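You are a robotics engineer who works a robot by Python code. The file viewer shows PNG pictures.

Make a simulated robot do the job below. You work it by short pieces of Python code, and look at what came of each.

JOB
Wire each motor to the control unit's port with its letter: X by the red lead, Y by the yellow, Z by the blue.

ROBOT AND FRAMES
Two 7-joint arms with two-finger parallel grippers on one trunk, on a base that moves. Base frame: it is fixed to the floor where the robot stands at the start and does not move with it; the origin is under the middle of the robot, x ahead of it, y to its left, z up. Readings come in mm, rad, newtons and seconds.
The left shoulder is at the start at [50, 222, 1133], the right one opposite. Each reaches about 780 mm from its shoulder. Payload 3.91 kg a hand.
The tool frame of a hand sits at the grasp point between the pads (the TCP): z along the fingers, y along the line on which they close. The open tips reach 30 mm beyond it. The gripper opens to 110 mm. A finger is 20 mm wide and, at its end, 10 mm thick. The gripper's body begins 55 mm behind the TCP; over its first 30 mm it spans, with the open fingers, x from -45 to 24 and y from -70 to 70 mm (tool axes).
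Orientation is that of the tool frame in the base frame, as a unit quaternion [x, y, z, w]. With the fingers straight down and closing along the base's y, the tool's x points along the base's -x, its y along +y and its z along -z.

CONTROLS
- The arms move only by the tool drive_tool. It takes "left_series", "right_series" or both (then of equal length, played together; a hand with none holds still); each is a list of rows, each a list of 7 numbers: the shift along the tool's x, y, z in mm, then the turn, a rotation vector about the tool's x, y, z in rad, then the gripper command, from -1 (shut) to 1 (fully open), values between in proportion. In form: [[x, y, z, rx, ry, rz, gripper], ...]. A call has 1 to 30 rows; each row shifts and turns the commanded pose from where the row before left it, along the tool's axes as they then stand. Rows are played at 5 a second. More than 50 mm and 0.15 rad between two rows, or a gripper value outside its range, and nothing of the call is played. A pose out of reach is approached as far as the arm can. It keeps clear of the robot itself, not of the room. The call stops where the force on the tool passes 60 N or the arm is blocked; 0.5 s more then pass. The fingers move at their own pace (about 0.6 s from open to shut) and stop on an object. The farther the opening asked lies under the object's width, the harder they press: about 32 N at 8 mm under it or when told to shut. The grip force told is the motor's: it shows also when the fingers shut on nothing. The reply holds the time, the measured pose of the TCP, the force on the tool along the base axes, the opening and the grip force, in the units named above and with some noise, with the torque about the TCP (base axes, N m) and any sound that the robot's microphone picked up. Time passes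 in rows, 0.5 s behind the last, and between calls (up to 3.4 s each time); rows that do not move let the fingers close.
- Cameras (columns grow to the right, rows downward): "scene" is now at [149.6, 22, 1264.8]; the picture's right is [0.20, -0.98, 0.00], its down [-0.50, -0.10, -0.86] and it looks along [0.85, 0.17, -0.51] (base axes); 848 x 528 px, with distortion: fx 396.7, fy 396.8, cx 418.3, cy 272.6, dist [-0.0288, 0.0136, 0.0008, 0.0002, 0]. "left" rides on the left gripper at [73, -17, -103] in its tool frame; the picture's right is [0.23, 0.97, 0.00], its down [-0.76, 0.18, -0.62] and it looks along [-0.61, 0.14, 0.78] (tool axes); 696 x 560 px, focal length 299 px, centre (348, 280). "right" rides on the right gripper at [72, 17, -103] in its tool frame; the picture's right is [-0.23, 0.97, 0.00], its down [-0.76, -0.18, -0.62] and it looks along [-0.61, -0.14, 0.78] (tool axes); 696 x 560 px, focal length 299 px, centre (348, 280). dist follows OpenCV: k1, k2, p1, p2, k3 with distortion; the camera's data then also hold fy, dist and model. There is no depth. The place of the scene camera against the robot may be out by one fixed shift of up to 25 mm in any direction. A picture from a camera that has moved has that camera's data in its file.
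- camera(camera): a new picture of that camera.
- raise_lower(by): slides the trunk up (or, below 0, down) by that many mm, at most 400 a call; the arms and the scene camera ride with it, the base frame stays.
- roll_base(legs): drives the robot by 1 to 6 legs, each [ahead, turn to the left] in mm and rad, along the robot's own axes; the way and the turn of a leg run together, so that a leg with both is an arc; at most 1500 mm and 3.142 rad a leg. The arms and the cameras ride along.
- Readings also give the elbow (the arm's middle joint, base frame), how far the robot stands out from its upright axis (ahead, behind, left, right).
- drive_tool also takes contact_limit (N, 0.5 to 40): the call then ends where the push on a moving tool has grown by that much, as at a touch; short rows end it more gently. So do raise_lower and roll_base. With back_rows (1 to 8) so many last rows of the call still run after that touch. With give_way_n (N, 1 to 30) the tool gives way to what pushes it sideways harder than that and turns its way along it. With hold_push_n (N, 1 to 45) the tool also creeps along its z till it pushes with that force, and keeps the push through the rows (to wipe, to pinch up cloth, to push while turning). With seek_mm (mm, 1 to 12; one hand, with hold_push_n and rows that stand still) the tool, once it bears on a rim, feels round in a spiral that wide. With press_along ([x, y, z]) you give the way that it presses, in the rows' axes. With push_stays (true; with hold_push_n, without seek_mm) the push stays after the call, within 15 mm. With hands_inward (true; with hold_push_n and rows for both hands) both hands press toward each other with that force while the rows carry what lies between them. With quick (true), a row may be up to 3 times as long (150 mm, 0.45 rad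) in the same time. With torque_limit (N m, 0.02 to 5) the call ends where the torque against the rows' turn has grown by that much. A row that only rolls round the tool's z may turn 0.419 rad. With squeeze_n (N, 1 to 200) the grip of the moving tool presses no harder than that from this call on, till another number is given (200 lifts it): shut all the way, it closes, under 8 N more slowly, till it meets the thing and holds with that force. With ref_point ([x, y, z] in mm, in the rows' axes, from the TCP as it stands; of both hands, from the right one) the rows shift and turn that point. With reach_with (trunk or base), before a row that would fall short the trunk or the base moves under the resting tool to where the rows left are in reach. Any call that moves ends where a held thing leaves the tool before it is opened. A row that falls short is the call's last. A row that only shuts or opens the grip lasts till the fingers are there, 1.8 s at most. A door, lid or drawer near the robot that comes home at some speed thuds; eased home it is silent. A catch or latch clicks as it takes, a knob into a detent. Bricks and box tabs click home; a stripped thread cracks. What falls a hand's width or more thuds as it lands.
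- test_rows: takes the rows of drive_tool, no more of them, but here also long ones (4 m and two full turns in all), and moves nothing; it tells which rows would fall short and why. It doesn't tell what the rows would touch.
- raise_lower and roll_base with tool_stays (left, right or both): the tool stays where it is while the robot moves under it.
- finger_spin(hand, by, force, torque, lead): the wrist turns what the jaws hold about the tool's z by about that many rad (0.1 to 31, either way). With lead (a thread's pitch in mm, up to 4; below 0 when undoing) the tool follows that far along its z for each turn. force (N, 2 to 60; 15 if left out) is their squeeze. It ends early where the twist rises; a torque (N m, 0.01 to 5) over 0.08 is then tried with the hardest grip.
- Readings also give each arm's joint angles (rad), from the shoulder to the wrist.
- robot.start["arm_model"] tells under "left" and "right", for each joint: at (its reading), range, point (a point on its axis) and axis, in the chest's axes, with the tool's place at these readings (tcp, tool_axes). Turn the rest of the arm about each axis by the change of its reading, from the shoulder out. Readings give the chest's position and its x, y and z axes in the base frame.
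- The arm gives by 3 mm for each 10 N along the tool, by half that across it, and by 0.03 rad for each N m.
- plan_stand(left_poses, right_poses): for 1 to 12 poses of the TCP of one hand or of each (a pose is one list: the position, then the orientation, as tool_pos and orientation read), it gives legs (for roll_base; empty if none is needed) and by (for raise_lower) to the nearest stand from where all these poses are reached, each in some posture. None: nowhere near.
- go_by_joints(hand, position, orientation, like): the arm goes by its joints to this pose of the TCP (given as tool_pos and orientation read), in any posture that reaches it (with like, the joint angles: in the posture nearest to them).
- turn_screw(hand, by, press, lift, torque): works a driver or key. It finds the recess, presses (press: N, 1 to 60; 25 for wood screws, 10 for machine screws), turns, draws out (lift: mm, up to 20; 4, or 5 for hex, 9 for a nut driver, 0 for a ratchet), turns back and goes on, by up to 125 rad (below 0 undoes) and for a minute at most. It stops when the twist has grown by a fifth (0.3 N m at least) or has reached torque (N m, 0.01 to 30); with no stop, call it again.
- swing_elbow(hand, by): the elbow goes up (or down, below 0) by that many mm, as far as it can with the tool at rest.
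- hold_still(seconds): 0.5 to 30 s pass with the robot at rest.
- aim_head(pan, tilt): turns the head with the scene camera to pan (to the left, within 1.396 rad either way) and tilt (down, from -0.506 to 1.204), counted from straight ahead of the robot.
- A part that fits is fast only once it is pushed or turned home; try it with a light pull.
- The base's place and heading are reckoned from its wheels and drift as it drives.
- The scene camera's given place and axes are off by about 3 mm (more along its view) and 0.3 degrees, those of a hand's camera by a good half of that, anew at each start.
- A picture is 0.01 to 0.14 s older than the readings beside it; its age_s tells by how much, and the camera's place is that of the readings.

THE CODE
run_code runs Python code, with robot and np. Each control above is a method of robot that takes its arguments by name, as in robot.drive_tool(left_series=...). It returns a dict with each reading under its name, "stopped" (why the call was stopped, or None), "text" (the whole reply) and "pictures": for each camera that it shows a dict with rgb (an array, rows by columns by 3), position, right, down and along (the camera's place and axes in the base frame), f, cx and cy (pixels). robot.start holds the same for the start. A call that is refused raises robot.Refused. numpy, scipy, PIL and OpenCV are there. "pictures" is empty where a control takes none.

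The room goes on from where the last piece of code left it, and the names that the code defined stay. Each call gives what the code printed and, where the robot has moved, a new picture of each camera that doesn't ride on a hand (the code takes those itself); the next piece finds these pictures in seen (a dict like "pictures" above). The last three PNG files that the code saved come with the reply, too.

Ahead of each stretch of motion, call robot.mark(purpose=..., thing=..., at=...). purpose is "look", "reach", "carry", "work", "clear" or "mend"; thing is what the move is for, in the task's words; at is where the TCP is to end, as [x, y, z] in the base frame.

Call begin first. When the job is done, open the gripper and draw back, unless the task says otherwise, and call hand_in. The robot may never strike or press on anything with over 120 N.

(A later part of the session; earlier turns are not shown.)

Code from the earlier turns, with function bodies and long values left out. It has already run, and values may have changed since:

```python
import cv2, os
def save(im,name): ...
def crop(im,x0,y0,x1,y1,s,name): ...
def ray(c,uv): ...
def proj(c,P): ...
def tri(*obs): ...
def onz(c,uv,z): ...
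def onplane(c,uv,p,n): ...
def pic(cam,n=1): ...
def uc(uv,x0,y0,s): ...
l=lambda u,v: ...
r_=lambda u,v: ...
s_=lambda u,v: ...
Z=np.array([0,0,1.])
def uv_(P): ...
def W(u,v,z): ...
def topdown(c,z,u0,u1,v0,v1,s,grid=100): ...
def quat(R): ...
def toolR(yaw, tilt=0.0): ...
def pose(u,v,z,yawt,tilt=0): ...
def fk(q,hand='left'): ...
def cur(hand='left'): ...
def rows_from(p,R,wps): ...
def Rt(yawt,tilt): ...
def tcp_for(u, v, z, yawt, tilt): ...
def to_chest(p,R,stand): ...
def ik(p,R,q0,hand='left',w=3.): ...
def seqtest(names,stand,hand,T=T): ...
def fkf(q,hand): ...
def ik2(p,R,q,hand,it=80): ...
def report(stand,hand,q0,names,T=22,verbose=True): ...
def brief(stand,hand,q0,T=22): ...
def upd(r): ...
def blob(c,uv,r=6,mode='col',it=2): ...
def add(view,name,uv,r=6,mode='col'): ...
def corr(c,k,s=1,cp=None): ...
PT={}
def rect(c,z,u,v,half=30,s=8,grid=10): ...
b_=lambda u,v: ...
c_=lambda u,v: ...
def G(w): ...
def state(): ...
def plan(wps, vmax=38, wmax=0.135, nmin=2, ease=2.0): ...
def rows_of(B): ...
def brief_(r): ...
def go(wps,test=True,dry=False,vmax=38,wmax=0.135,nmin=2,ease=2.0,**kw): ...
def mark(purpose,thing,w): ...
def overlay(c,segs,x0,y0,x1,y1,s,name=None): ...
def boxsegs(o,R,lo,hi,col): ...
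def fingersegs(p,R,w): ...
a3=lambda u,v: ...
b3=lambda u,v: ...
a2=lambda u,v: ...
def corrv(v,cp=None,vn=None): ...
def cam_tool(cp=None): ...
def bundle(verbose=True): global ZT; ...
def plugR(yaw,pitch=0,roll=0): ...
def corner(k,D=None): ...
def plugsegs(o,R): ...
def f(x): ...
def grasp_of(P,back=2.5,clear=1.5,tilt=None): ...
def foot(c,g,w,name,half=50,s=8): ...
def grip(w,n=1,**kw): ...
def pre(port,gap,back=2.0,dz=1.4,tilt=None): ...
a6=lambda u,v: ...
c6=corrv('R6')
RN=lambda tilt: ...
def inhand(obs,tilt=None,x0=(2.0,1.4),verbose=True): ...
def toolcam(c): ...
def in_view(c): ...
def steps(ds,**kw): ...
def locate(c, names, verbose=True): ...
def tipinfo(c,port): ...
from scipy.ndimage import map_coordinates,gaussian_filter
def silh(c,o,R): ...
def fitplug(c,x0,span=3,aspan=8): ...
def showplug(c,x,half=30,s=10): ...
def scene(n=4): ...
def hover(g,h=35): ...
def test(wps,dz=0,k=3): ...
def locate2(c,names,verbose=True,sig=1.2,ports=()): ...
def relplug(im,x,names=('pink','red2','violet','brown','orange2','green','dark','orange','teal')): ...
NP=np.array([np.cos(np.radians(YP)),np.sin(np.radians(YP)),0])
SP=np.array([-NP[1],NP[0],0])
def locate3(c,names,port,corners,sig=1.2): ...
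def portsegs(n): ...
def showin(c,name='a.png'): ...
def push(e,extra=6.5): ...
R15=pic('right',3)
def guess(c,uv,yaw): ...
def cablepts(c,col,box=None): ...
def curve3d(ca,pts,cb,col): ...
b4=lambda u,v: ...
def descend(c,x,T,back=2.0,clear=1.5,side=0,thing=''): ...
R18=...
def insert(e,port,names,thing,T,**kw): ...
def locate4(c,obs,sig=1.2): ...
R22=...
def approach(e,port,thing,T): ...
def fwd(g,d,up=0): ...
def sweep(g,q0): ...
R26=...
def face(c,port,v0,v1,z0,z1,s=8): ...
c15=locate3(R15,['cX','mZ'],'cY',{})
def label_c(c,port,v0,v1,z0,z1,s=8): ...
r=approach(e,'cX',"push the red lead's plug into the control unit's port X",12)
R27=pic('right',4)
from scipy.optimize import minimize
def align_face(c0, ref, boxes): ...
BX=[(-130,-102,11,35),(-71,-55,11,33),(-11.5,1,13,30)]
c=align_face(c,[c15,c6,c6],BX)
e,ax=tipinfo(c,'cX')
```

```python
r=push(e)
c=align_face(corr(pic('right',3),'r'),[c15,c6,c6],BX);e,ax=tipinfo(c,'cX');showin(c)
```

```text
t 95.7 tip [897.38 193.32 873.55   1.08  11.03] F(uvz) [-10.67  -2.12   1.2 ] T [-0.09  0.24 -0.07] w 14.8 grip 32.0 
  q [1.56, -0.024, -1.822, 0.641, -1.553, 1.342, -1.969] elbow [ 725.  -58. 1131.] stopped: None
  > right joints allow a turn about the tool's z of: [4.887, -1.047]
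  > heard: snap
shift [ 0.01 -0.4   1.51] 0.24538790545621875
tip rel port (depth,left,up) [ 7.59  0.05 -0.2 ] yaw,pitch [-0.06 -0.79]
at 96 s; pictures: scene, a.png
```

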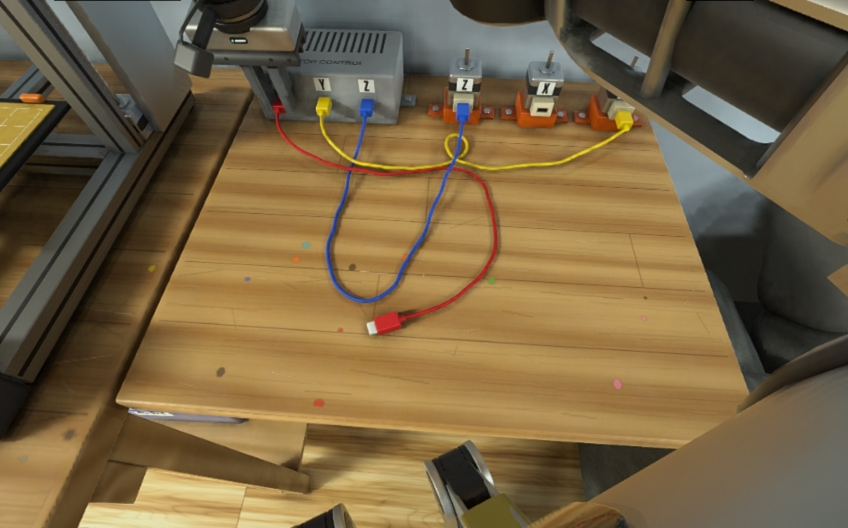

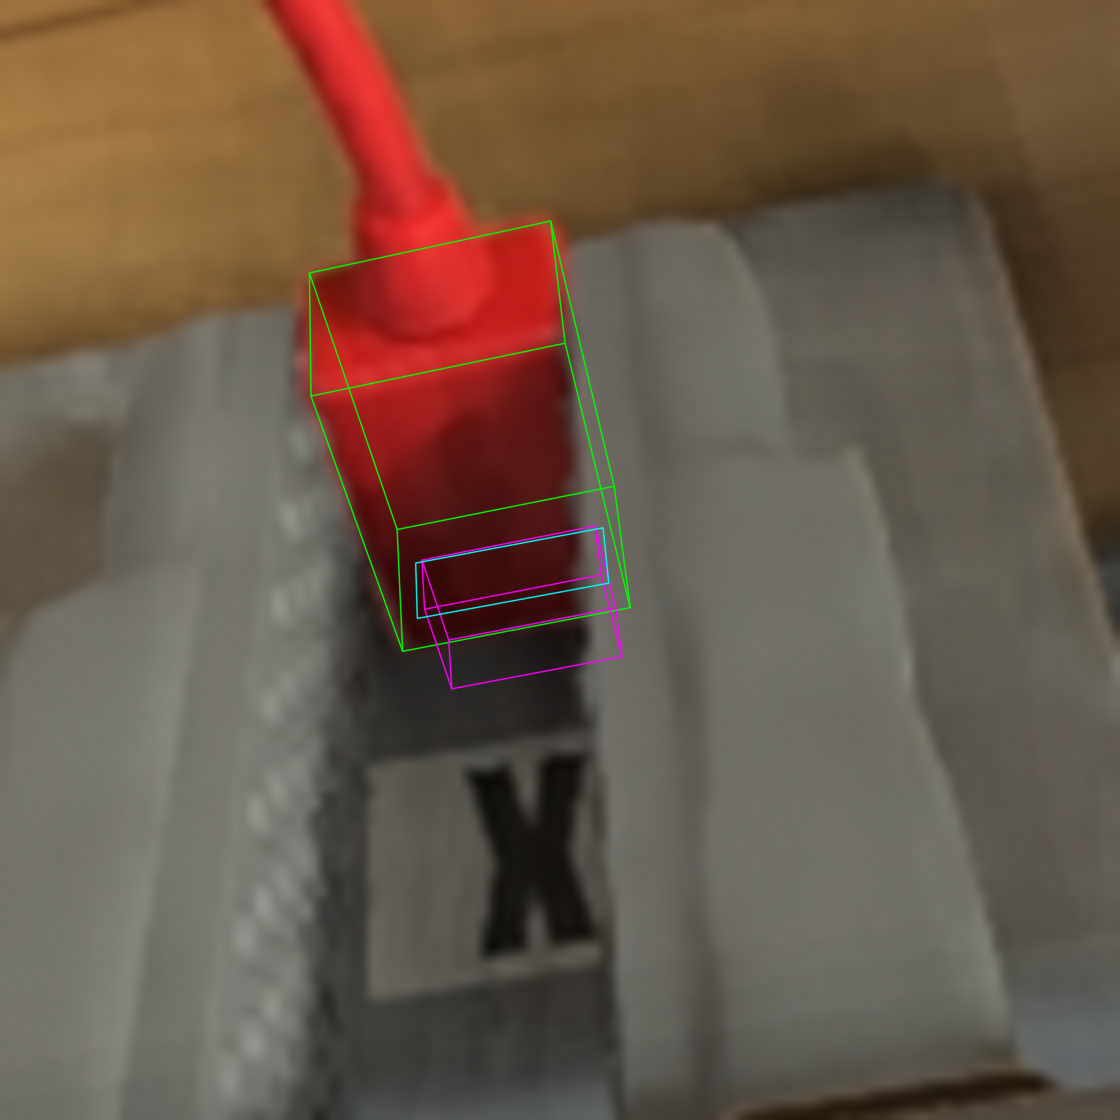

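```python
r=steps([-NP*2.8]*3+[NP*0])
c=align_face(corr(pic('right',3),'r'),[c15,c6,c6],BX);e,ax=tipinfo(c,'cX')
cS=scene(6);RB=fitplug(cS,guess(cS,(387,323),112));print(RB);save(showplug(cS,RB),'a.png')
T=12;s=state()
g=grasp_of(RB,2.2,1.5,T);h=hover(g,30)
out=[[s[0]-6,s[1],s[2]+26,s[3],12,27],[850,178,940,14,12,27],[735,100,945,62,T,27],[h[0]+18,h[1]+6,h[2]+26,g[3]-8,T,27],[*h,27]]
carry=[[*g,27],[622,5,895,g[3]-6,T,0],[685,-65,990,72,T,0],[755,-155,980,32,T,0],[828,-165,915,8,T,0],[*pre('mX',10,tilt=T),0]]
print(test(out+carry));sweep(g,[1.8,.9,-2,2.2,-1.7,1.2,-2.9])
```

```text
t 96.7 tip [897.38 193.44 873.35   1.25  11.91] F(uvz) [ 1.71 -0.01 -0.7 ] T [0.02 0.   0.02] w 14.8 grip 32.3 
  q [1.569, -0.005, -1.829, 0.693, -1.571, 1.33, -1.93] elbow [ 726.  -66. 1134.] stopped: None
  > right joints allow a turn about the tool's z of: [4.887, -1.047]
shift [-0.4  -0.73  1.45] 0.2341950518303575
tip rel port (depth,left,up) [ 7.37  0.1  -0.01] yaw,pitch [0.01 0.14]
scene offset [-1.19  0.67]
[607.77  16.67 113.83]
crop origin 356 294 scale 10
(35, 2, 'every row is in reach')
   [ 0.6   0.57 -0.93  2.36 -2.16  1.86 -3.25] [ 688. -279.  933.] 
   [ 0.76  0.65 -1.1   2.36 -2.08  1.72 -3.16] [ 715. -286.  967.] 
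   [ 0.93  0.71 -1.27  2.36 -2.02  1.59 -3.09] [ 737. -288. 1003.] 
   [ 1.12  0.74 -1.45  2.36 -1.97  1.46 -3.04] [ 754. -286. 1039.] 
   [ 1.3   0.74 -1.64  2.36 -1.92  1.33 -2.98] [ 766. -280. 1076.] ok
   [ 1.48  0.72 -1.82  2.36 -1.88  1.2  -2.94] [ 773. -270. 1114.] ok
   [ 1.66  0.67 -2.    2.36 -1.85  1.05 -2.89] [ 776. -256. 1153.] ok
   [ 1.83  0.59 -2.17  2.36 -1.82  0.9  -2.84] [ 773. -238. 1194.] ok
   [ 1.98  0.49 -2.33  2.36 -1.79  0.73 -2.78] [ 762. -214. 1234.] ok
   [ 2.11  0.35 -2.46  2.36 -1.77  0.55 -2.72] [ 743. -185. 1272.] ok
   [ 2.22  0.21 -2.58  2.36 -1.78  0.37 -2.63] [ 717. -152. 1304.] 
   [ 2.3   0.07 -2.66  2.36 -1.86  0.21 -2.49] [ 688. -122. 1326.] 
   [ 2.34 -0.01 -2.7   2.36 -2.03  0.12 -2.28] [ 670. -106. 1334.]
at 97 s; pictures: scene, a.png
```

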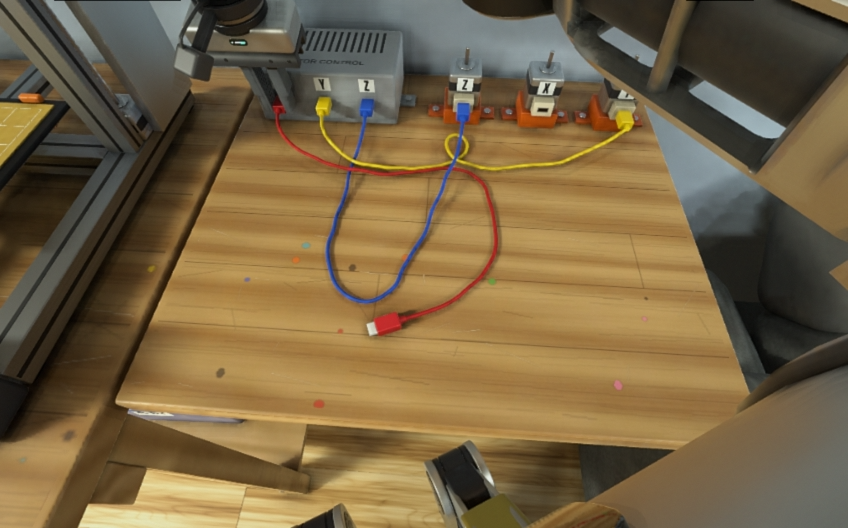

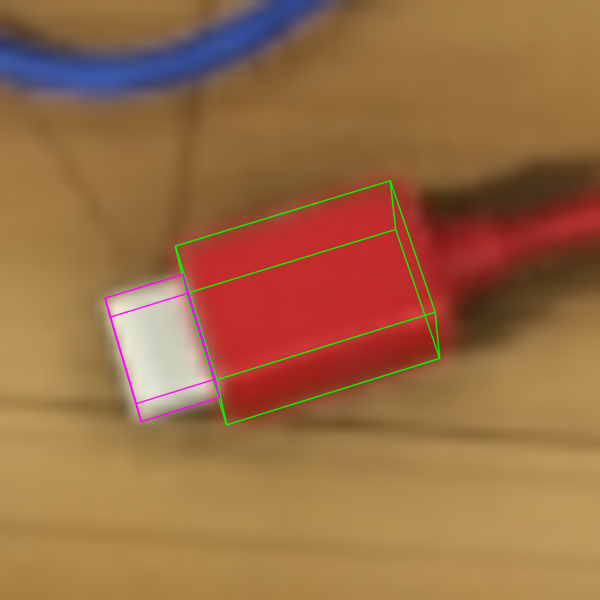

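```python
mark('clear',"red lead's plug in the control unit's port X",out[0])
r=grip(26)
mark('reach','free plug of the red lead',g)
r=go([[*o[:5],26] for o in out],wmax=.135)
if r:
    R28=pic('right',4);save(R28['rgb'],'r.png');c=corr(R28,'r')
    print({n:proj(c,PT[n]).round() for n in('teal','orange','brown','violet','red2','red','brown2','orange2')})
```

```text
t 97.5 tip [896.17 193.37 876.15   1.25  11.91] F(uvz) [-0.52  0.31  0.6 ] T [-0.01 -0.02  0.03] w 25.7 grip 0.1 
  q [1.571, -0.003, -1.831, 0.7, -1.571, 1.33, -1.925] elbow [ 726.  -66. 1134.] stopped: None
  > left_mean force: [-0.25, 0.03, 0.19]
  > right_mean force: [0.2, 0.43, -0.09]
  > right joints allow a turn about the tool's z of: [4.887, -1.047]
t 101.5 tip [610.15   8.72 873.84 113.45  11.83] F(uvz) [-0.24 -0.34 -0.3 ] T [-0.02 -0.02 -0.02] w 25.7 grip 0.1 
  q [1.655, 0.74, -1.843, 2.4, -1.73, 1.176, -2.939] elbow [ 772. -278. 1146.] stopped: None
  > right joints allow a turn about the tool's z of: [5.934, 0.0]
{'teal': array([209., 299.]), 'orange': array([235., 305.]), 'brown': array([235., 251.]), 'violet': array([272., 335.]), 'red2': array([346., 260.]), 'red': array([435., 276.]), 'brown2': array([377., 337.]), 'orange2': array([187., 170.])}
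at 101 s; pictures: scene, r.png
```

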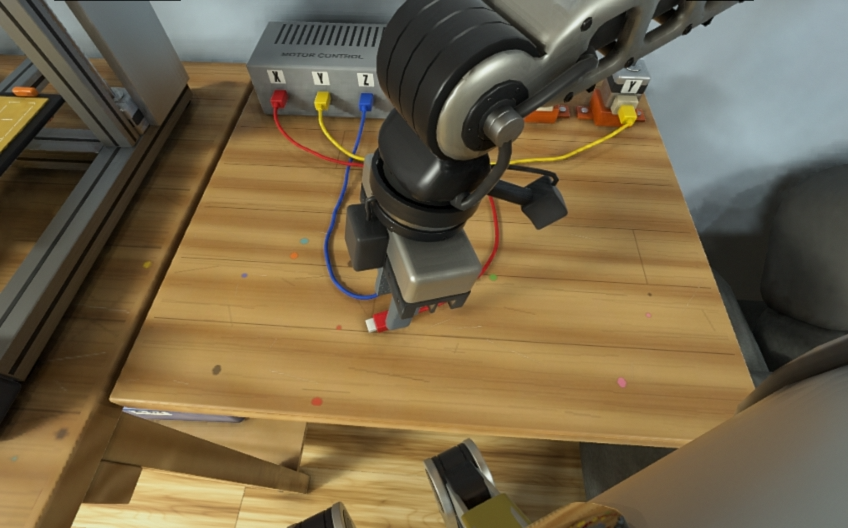

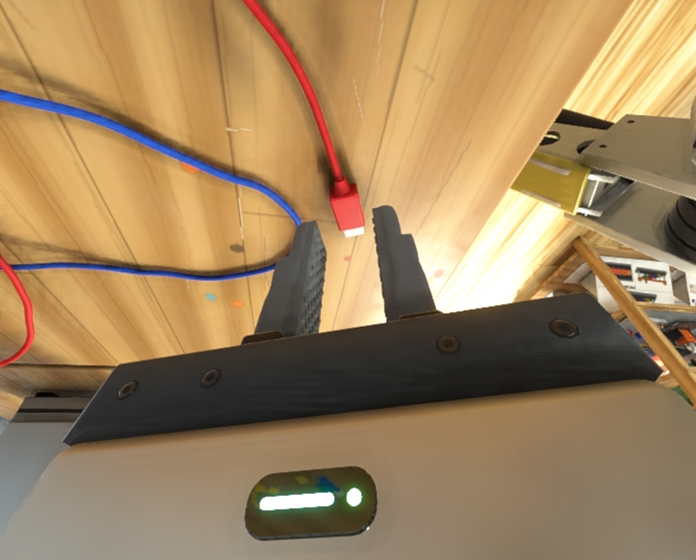

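```python
c=locate4(R28,dict(teal=(211,297,9),orange=(238,303,8),brown=(237,248,12),red2=(348,258.5,8),red=(439,273,8)))
x=fitplug(c,RB,3,4);print(x,RB);save(showplug(c,x,50,9),'a.png');foot(c,grasp_of(x,2.3,1.5,T),26,'b.png',40,8)
p,R=in_view(c);print(uv_(p+30*R[:,2]),state())
```

```text
located [1.26 2.09 0.65] [ 0.88 -0.36 -0.4 ] {'teal': array([0.3, 0.1]), 'orange': array([-0.3, -0.1]), 'brown': array([-0.2,  0.3]), 'red2': array([ 0.1, -0. ]), 'red': array([-0.4,  0.1])}
[607.73  15.98 114.37] [607.77  16.67 113.83]
crop origin 297 158 scale 9
[609.23  10.82 873.51] [610.15   8.72 873.84 113.45  11.83]
at 101 s; pictures: a.png, b.png
```

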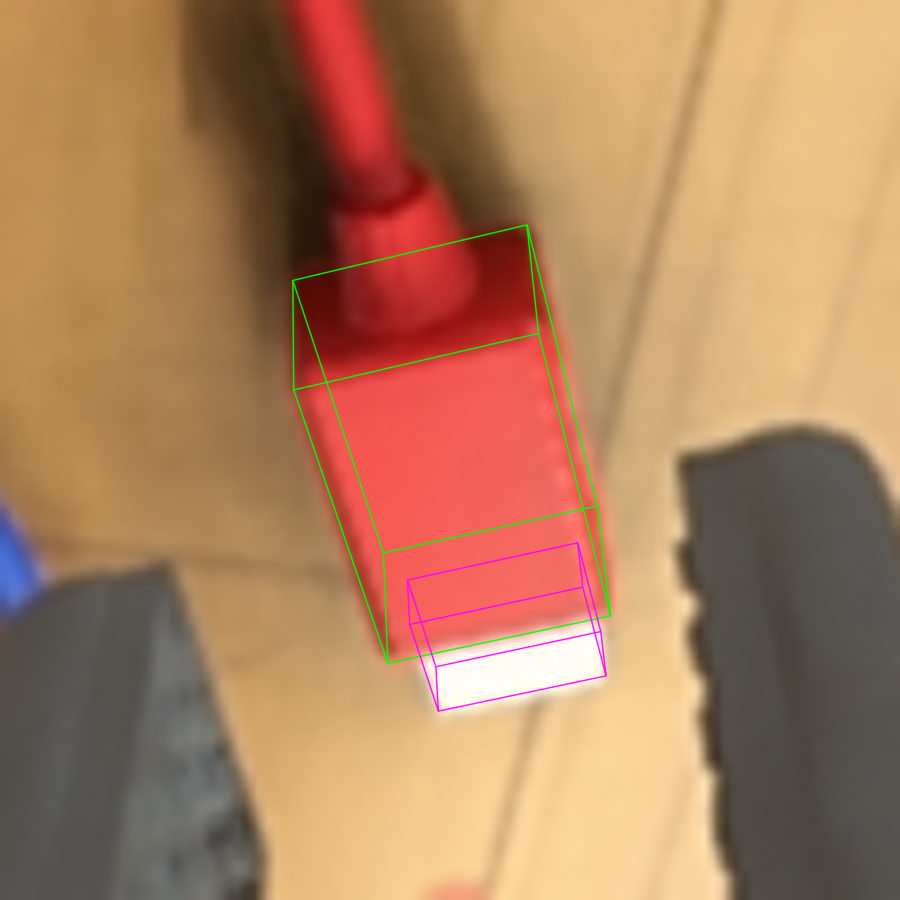

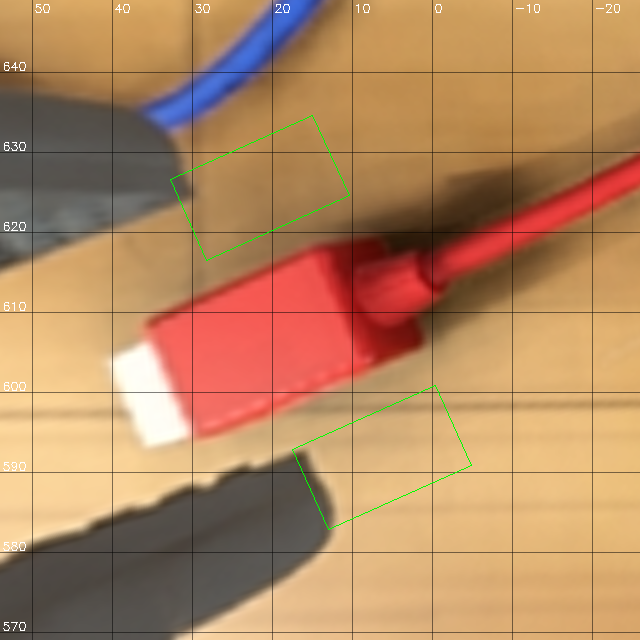

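```python
x[2]=113.3
r,g=descend(c,x,12,2.3,2.0,0,'free plug of the red lead')
R29=pic('right',3);crop(R29['rgb'],280,170,440,320,5,'a.png')
```

```text
aim [609.56  11.76 845.68 113.3   12.  ]
t 103.1 tip [609.55  12.48 844.44 113.45  11.83] F(uvz) [ 0.62  0.51 -0.4 ] T [ 0.02 -0.01 -0.03] w 25.7 grip 0.0 
  q [1.585, 0.714, -1.89, 2.367, -1.834, 1.145, -2.923] elbow [ 776. -266. 1129.] stopped: None
  > right joints allow a turn about the tool's z of: [6.109, -0.175]
at 103 s; pictures: scene, a.png
```

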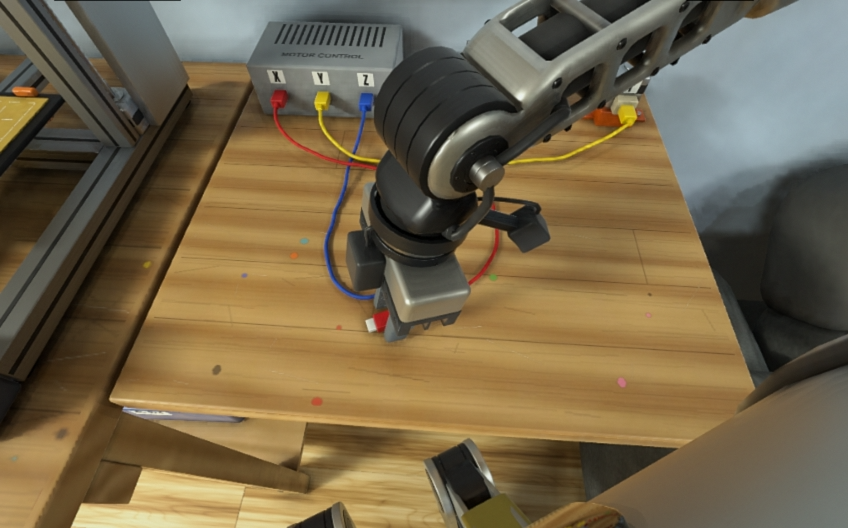

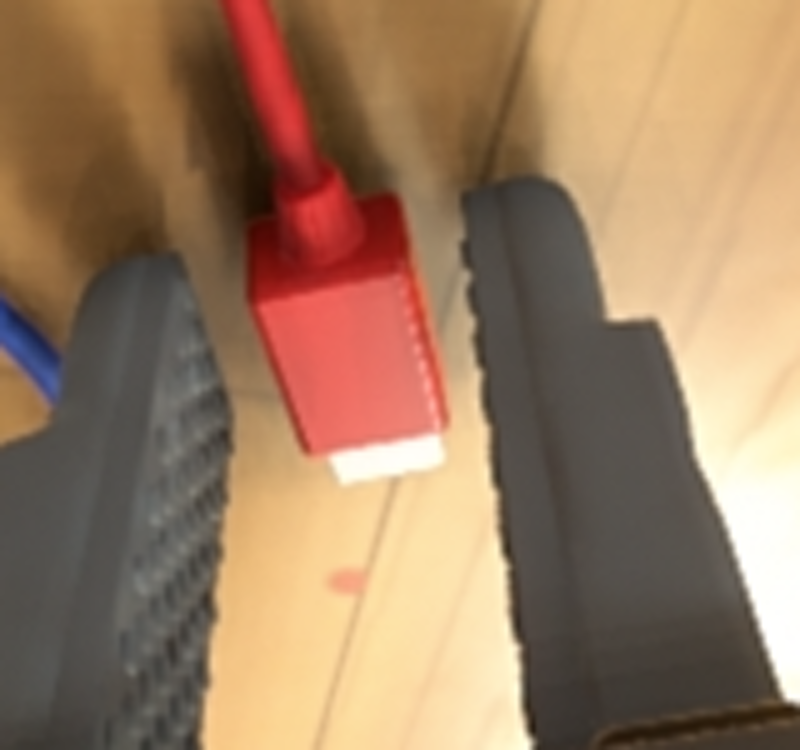

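```python
r=grip(0,2)
if 13.5<r['right_gripper_width']<16:
    T=12;w=pre('mX',10,1.2,2.2,T);w[1]-=1.5
    mark('carry',"red lead's plug to motor X",pre('mX',-8,1.2,2.2,T))
    r=go([[622,0,892,107,T,0],[680,-80,975,72,T,0],[750,-175,965,32,T,0],[828,-175,912,8,T,0],[*w,0]],vmax=30,wmax=.13)
    if r:
        R30=pic('right',4);save(R30['rgb'],'r.png');crop(R30['rgb'],290,180,430,320,8,'a.png')
```

```text
t 103.9 tip [609.87  12.47 844.14 113.45  11.83] F(uvz) [0.22 0.02 0.  ] T [ 0.02 -0.01  0.05] w 15.1 grip 32.2 
  q [1.583, 0.714, -1.89, 2.367, -1.834, 1.145, -2.925] elbow [ 776. -266. 1129.] stopped: None
  > left_mean force: [0.06, 0.05, 0.02]
  > right_mean force: [-0.21, 0.05, 0.15]
  > right joints allow a turn about the tool's z of: [6.109, -0.175]
t 108.3 tip [ 887.8  -154.19  873.86    1.16   12.07] F(uvz) [-0.23 -0.88  0.  ] T [-0.02 -0.02  0.03] w 15.0 grip 32.7 
  q [1.674, 1.229, -1.854, 1.901, -1.799, 1.302, -1.937] elbow [ 716. -410. 1144.] stopped: None
  > right joints allow a turn about the tool's z of: [4.887, -1.047]
at 108 s; pictures: scene, r.png, a.png
```

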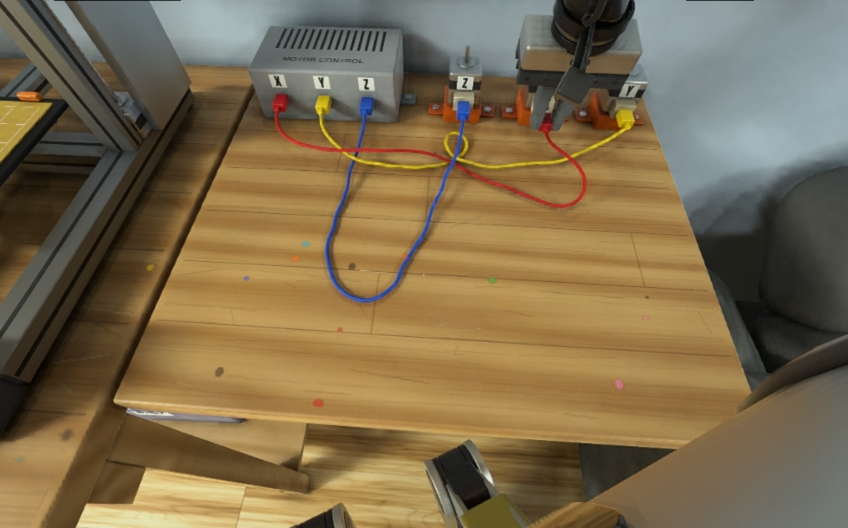

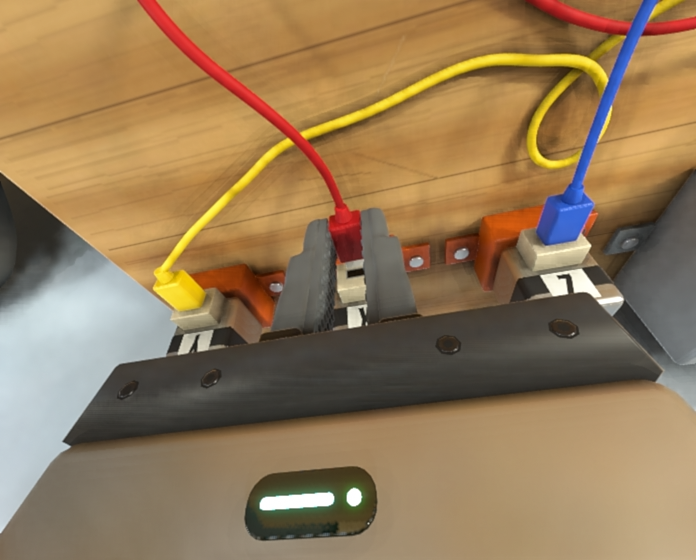

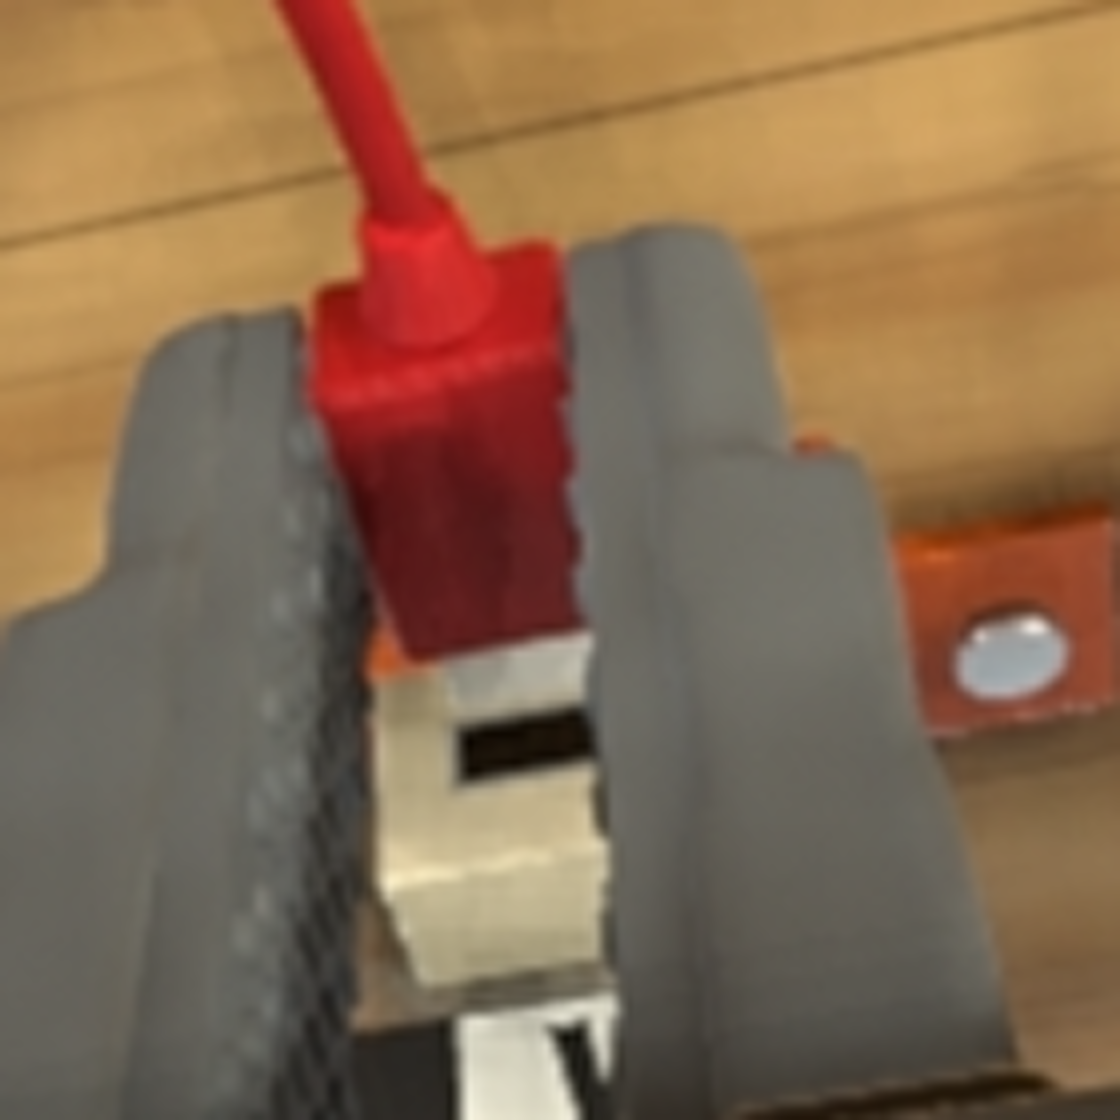

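```python
HP=inhand(dict(Rrb=a6(312,291),Rlb=a6(557,238),Rrt=a6(315,412),Frt=a6(408,665),Trt=a6(453,709)),12,(1.5,2.6))
c=locate3(R30,[],'mX',dict(rt=a6(459,785),rb=a6(456,731)));e,ax=tipinfo(c,'mX')
c18=locate3(R18,['mX','mY'],'mZ',dict(rt=a6(455,788),rb=a6(451,734)))
c22=locate3(R22,['mX'],'mY',dict(rt=a6(440,727)))
def trip(k): return np.hstack([face(k,p,-22,22,-16,18,10) for p in('mZ','mX','mY')])
save(np.vstack([trip(k) for k in (c6,c18,c)]),'a.png')
```

```text
in hand [ 1.47  0.01  2.82 -0.06  1.01 -0.14] res 0.38597012605259806
located [0.28 0.13 0.38] [ 0.04 -0.07  0.04] {'rt': array([0. , 0.1]), 'rb': array([-0. , -0.1])}
tip rel port (depth,left,up) [-8.3   1.09  0.28] yaw,pitch [-0.03  1.1 ]
located [-0.76 -0.13  1.06] [1.18 0.35 1.68] {'mX': array([-0.5, -0. ]), 'mY': array([0.2, 0. ]), 'rt': array([0.1, 0. ]), 'rb': array([0.2, 0. ])}
located [ 1.7  -0.14  1.07] [ 1.36 -0.08 -1.44] {'mX': array([-0. ,  0.1]), 'rt': array([ 0., -0.])}
at 108 s; pictures: a.png
```

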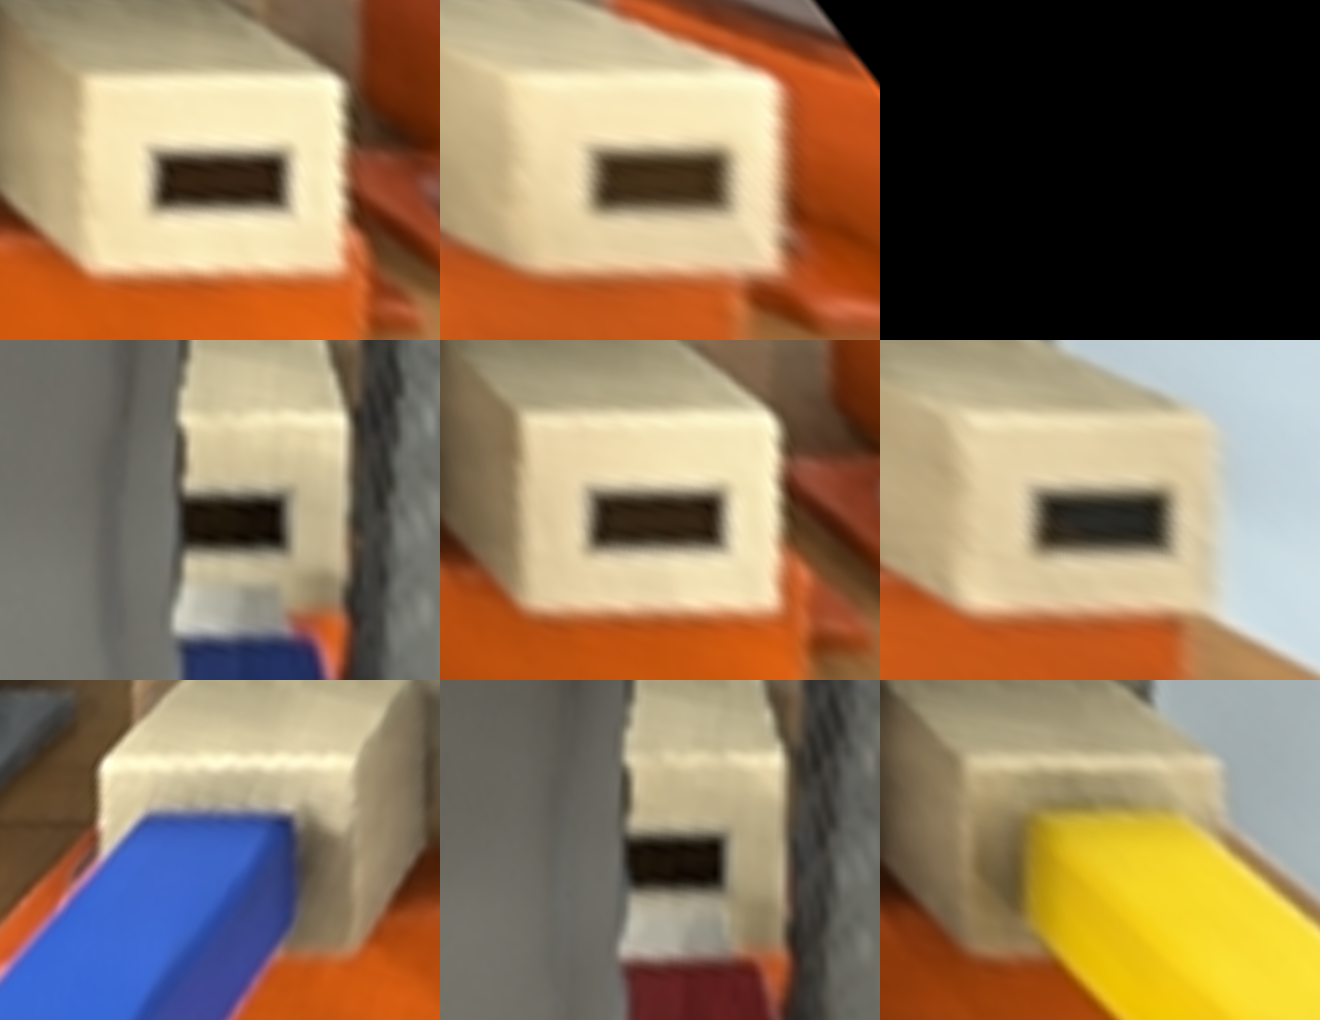

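```python
AIM=np.array([0,.15,-.1]);e=np.array([-8.7,1.1,.62])
r=approach(e,'mX',"push the red lead's plug into motor X",12)
R31=pic('right',4);crop(R31['rgb'],330,250,375,290,24,'b.png')
def align2(c0,cref,spec):
    def ed(c,p,b):
        im=face(c,p,*b,4).astype(float);im=gaussian_filter(im,(1.2,1.2,0));return (im-im.mean((0,1)))/im.std()
    refs=[ed(cref,p,b) for p,b in spec]
    def mk(x): o=dict(c0);o['position']=c0['position']+x;return o
    f=lambda x:sum(((ed(mk(x),p,b)-r_)**2).mean() for (p,b),r_ in zip(spec,refs))
    s=minimize(f,np.zeros(3),method='Nelder-Mead',options=dict(initial_simplex=np.vstack([np.zeros(3),np.eye(3)*1.2]),xatol=.02,fatol=1e-4));print('shift',uv_(s.x),s.fun);return mk(s.x)
c30=dict(c);c30['position']=c['position']+W(-.4,0,.35)
SPEC=[('mZ',(-14,14,3,13)),('mY',(-14,14,3,13)),('mX',(-12,0,1.5,12))]
c=align2(corr(R31,'r'),c30,SPEC);e,ax=tipinfo(c,'mX');showin(c)
```

```text
t 109.2 tip [ 892.66 -155.08  874.98    1.15   12.18] F(uvz) [-0.58  0.44  0.7 ] T [ 0.02  0.02 -0.02] w 15.0 grip 31.8 
  q [1.67, 1.225, -1.85, 1.878, -1.792, 1.299, -1.958] elbow [ 714. -408. 1145.] stopped: None
  > right joints allow a turn about the tool's z of: [4.887, -1.047]
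shift [0.4  0.47 1.23] 0.19762734467033466
tip rel port (depth,left,up) [-3.21  0.15  0.66] yaw,pitch [0.02 1.16]
at 109 s; pictures: scene, b.png, a.png
```

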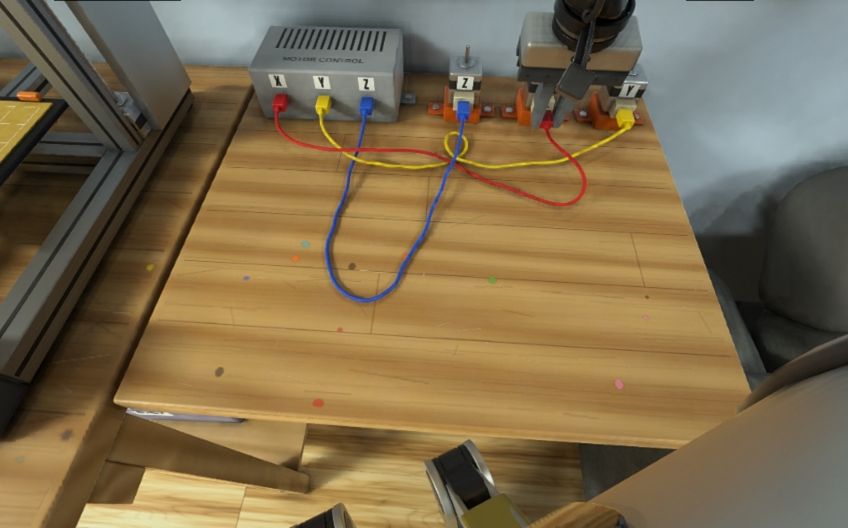

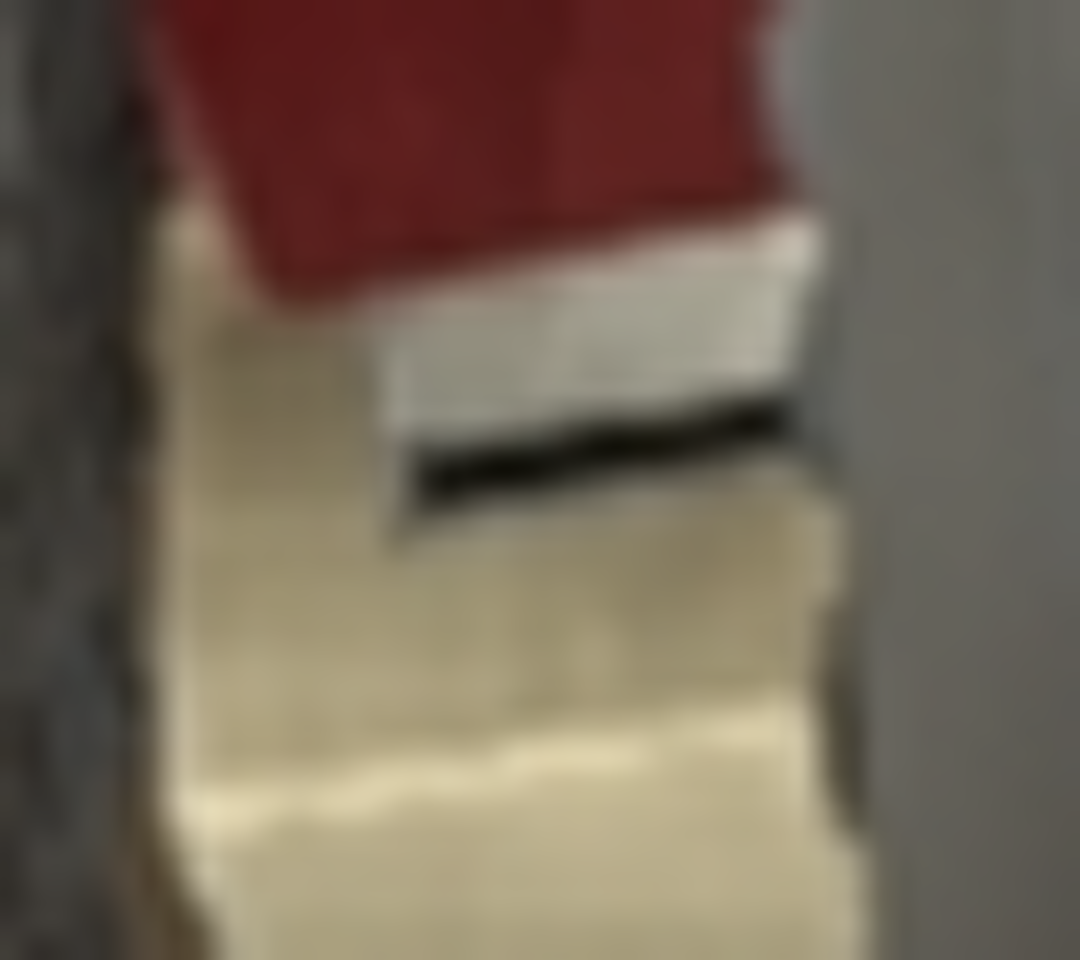

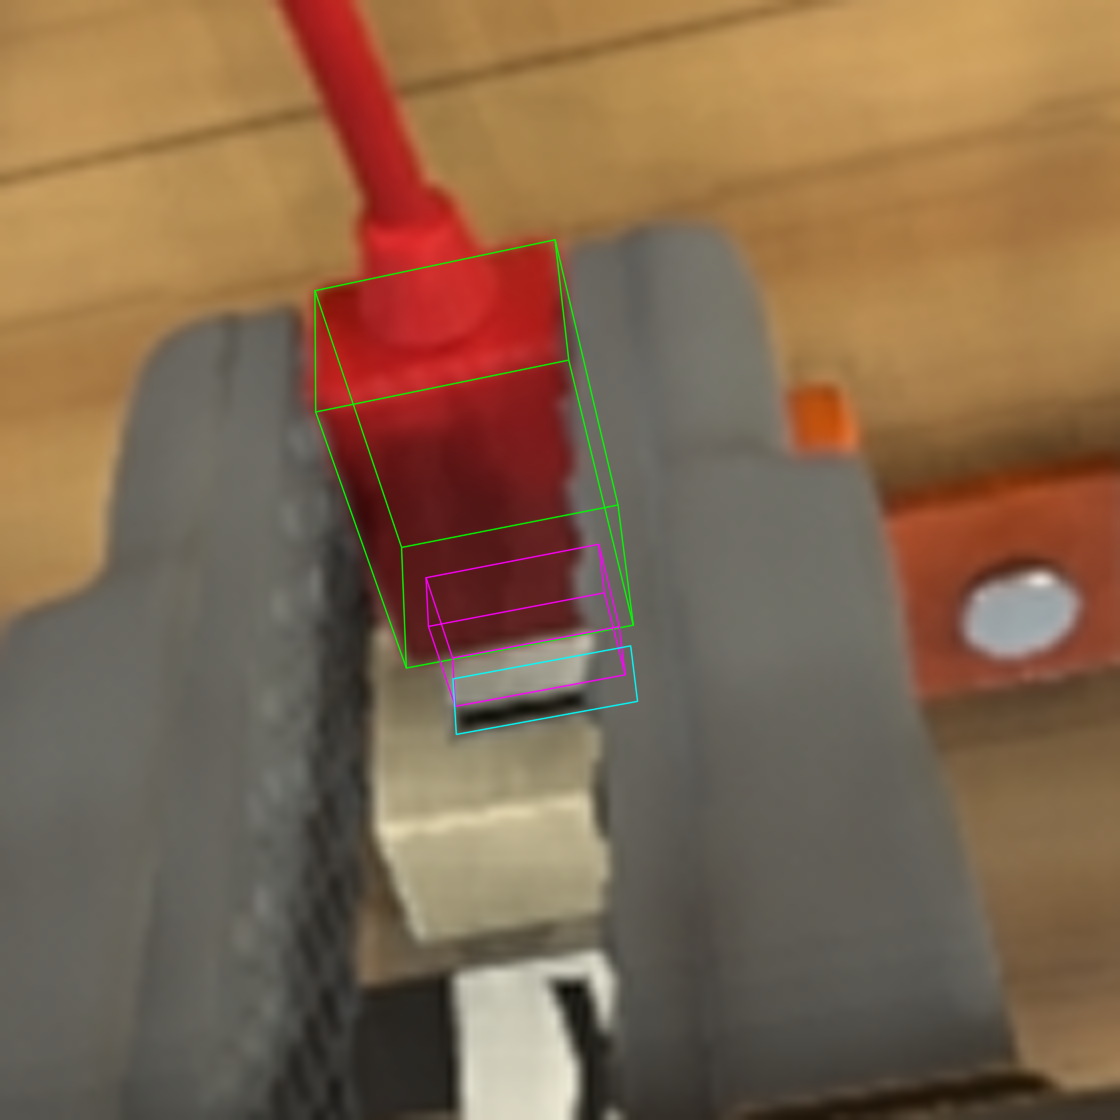

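```python
r=push(e)
c=align2(corr(pic('right',3),'r'),c30,SPEC[:2]);e,ax=tipinfo(c,'mX');showin(c)
```

```text
t 111.6 tip [ 903.03 -155.17  874.66    1.23   11.09] F(uvz) [-15.67  -0.63   3.1 ] T [-0.02  0.34 -0.02] w 15.0 grip 32.1 
  q [1.663, 1.197, -1.843, 1.808, -1.761, 1.295, -2.005] elbow [ 722. -400. 1142.] stopped: None
  > right joints allow a turn about the tool's z of: [5.061, -0.873]
  > heard: snap
shift [ 0.24  0.48 -0.3 ] 0.14901062006718027
tip rel port (depth,left,up) [ 7.34  0.62 -0.03] yaw,pitch [0.13 0.12]
at 112 s; pictures: scene, a.png
```

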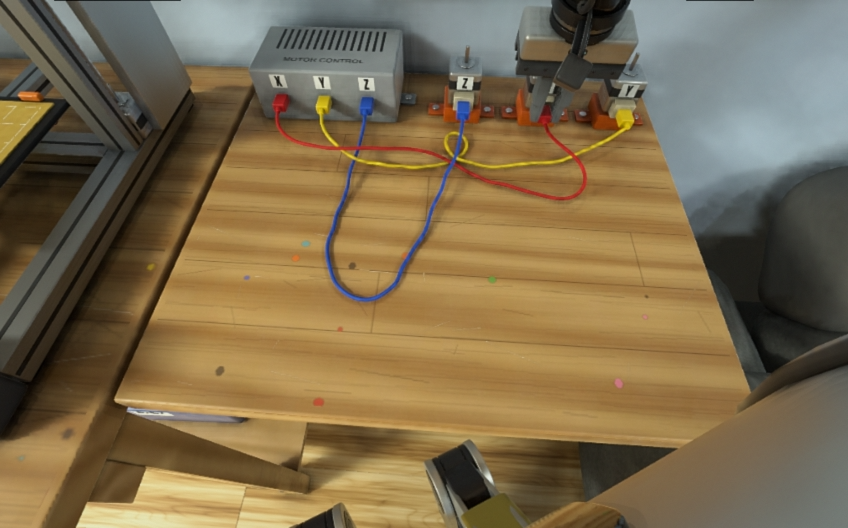

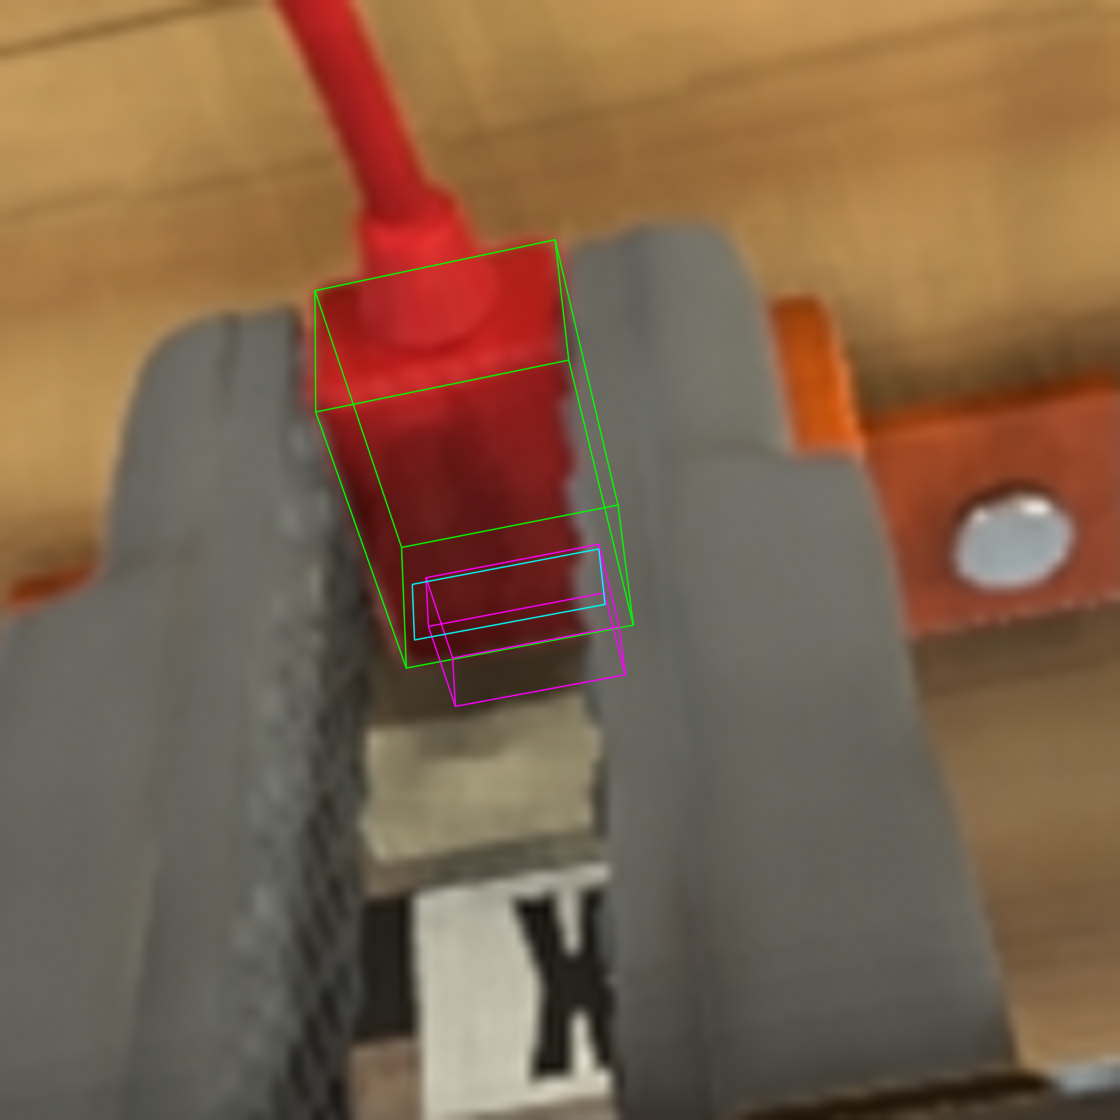

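```python
r=steps([-NP*3.0]*3+[NP*0])
c=align2(corr(pic('right',3),'r'),c30,SPEC[:2]);e,ax=tipinfo(c,'mX')
if e[0]>6.5:
    s=state();end=[800,-150,1075,1,8,110]
    mark('clear',"red lead's plug in motor X",end)
    r=grip(28);s=state()
    r=go([[s[0]-6,s[1],s[2]+26,s[3],12,28],[865,-153,965,1,11,70],end])
    RF=pic('right',4);SF=pic('scene',6)
    crop(SF['rgb'],240,15,660,215,4,'a.png');save(RF['rgb'],'r.png')
```

```text
t 112.5 tip [ 902.99 -155.64  873.19    1.27   12.31] F(uvz) [ 3.35 -0.21  1.9 ] T [ 0.   -0.11  0.  ] w 15.0 grip 31.7 
  q [1.662, 1.208, -1.841, 1.836, -1.787, 1.29, -1.981] elbow [ 721. -405. 1144.] stopped: None
  > right joints allow a turn about the tool's z of: [4.887, -1.047]
shift [0.18 1.21 0.64] 0.17711014210183354
tip rel port (depth,left,up) [ 7.39  0.86 -0.02] yaw,pitch [-0.09  1.32]
t 113.5 tip [ 900.79 -154.91  872.84    1.27   11.84] F(uvz) [0.2  0.24 0.1 ] T [ 0.01 -0.01  0.03] w 28.0 grip 0.0 
  q [1.662, 1.21, -1.841, 1.84, -1.78, 1.295, -1.981] elbow [ 721. -405. 1144.] stopped: None
  > left_mean force: [0.07, 0.19, -0.12]
  > right_mean force: [1.08, 0.45, 0.35]
  > right joints allow a turn about the tool's z of: [4.887, -1.047]
t 115.6 tip [ 799.68 -150.75 1074.82    1.31    8.37] F(uvz) [-0.73 -0.79  0.4 ] T [ 0.03 -0.01  0.03] w 108.1 grip 0.0 
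  q [2.039, 1.229, -1.557, 2.063, -1.354, 1.862, -1.805] elbow [ 702. -413. 1194.] stopped: None
  > right joints allow a turn about the tool's z of: [4.712, -1.222]
at 116 s; pictures: scene, a.png, r.png
```

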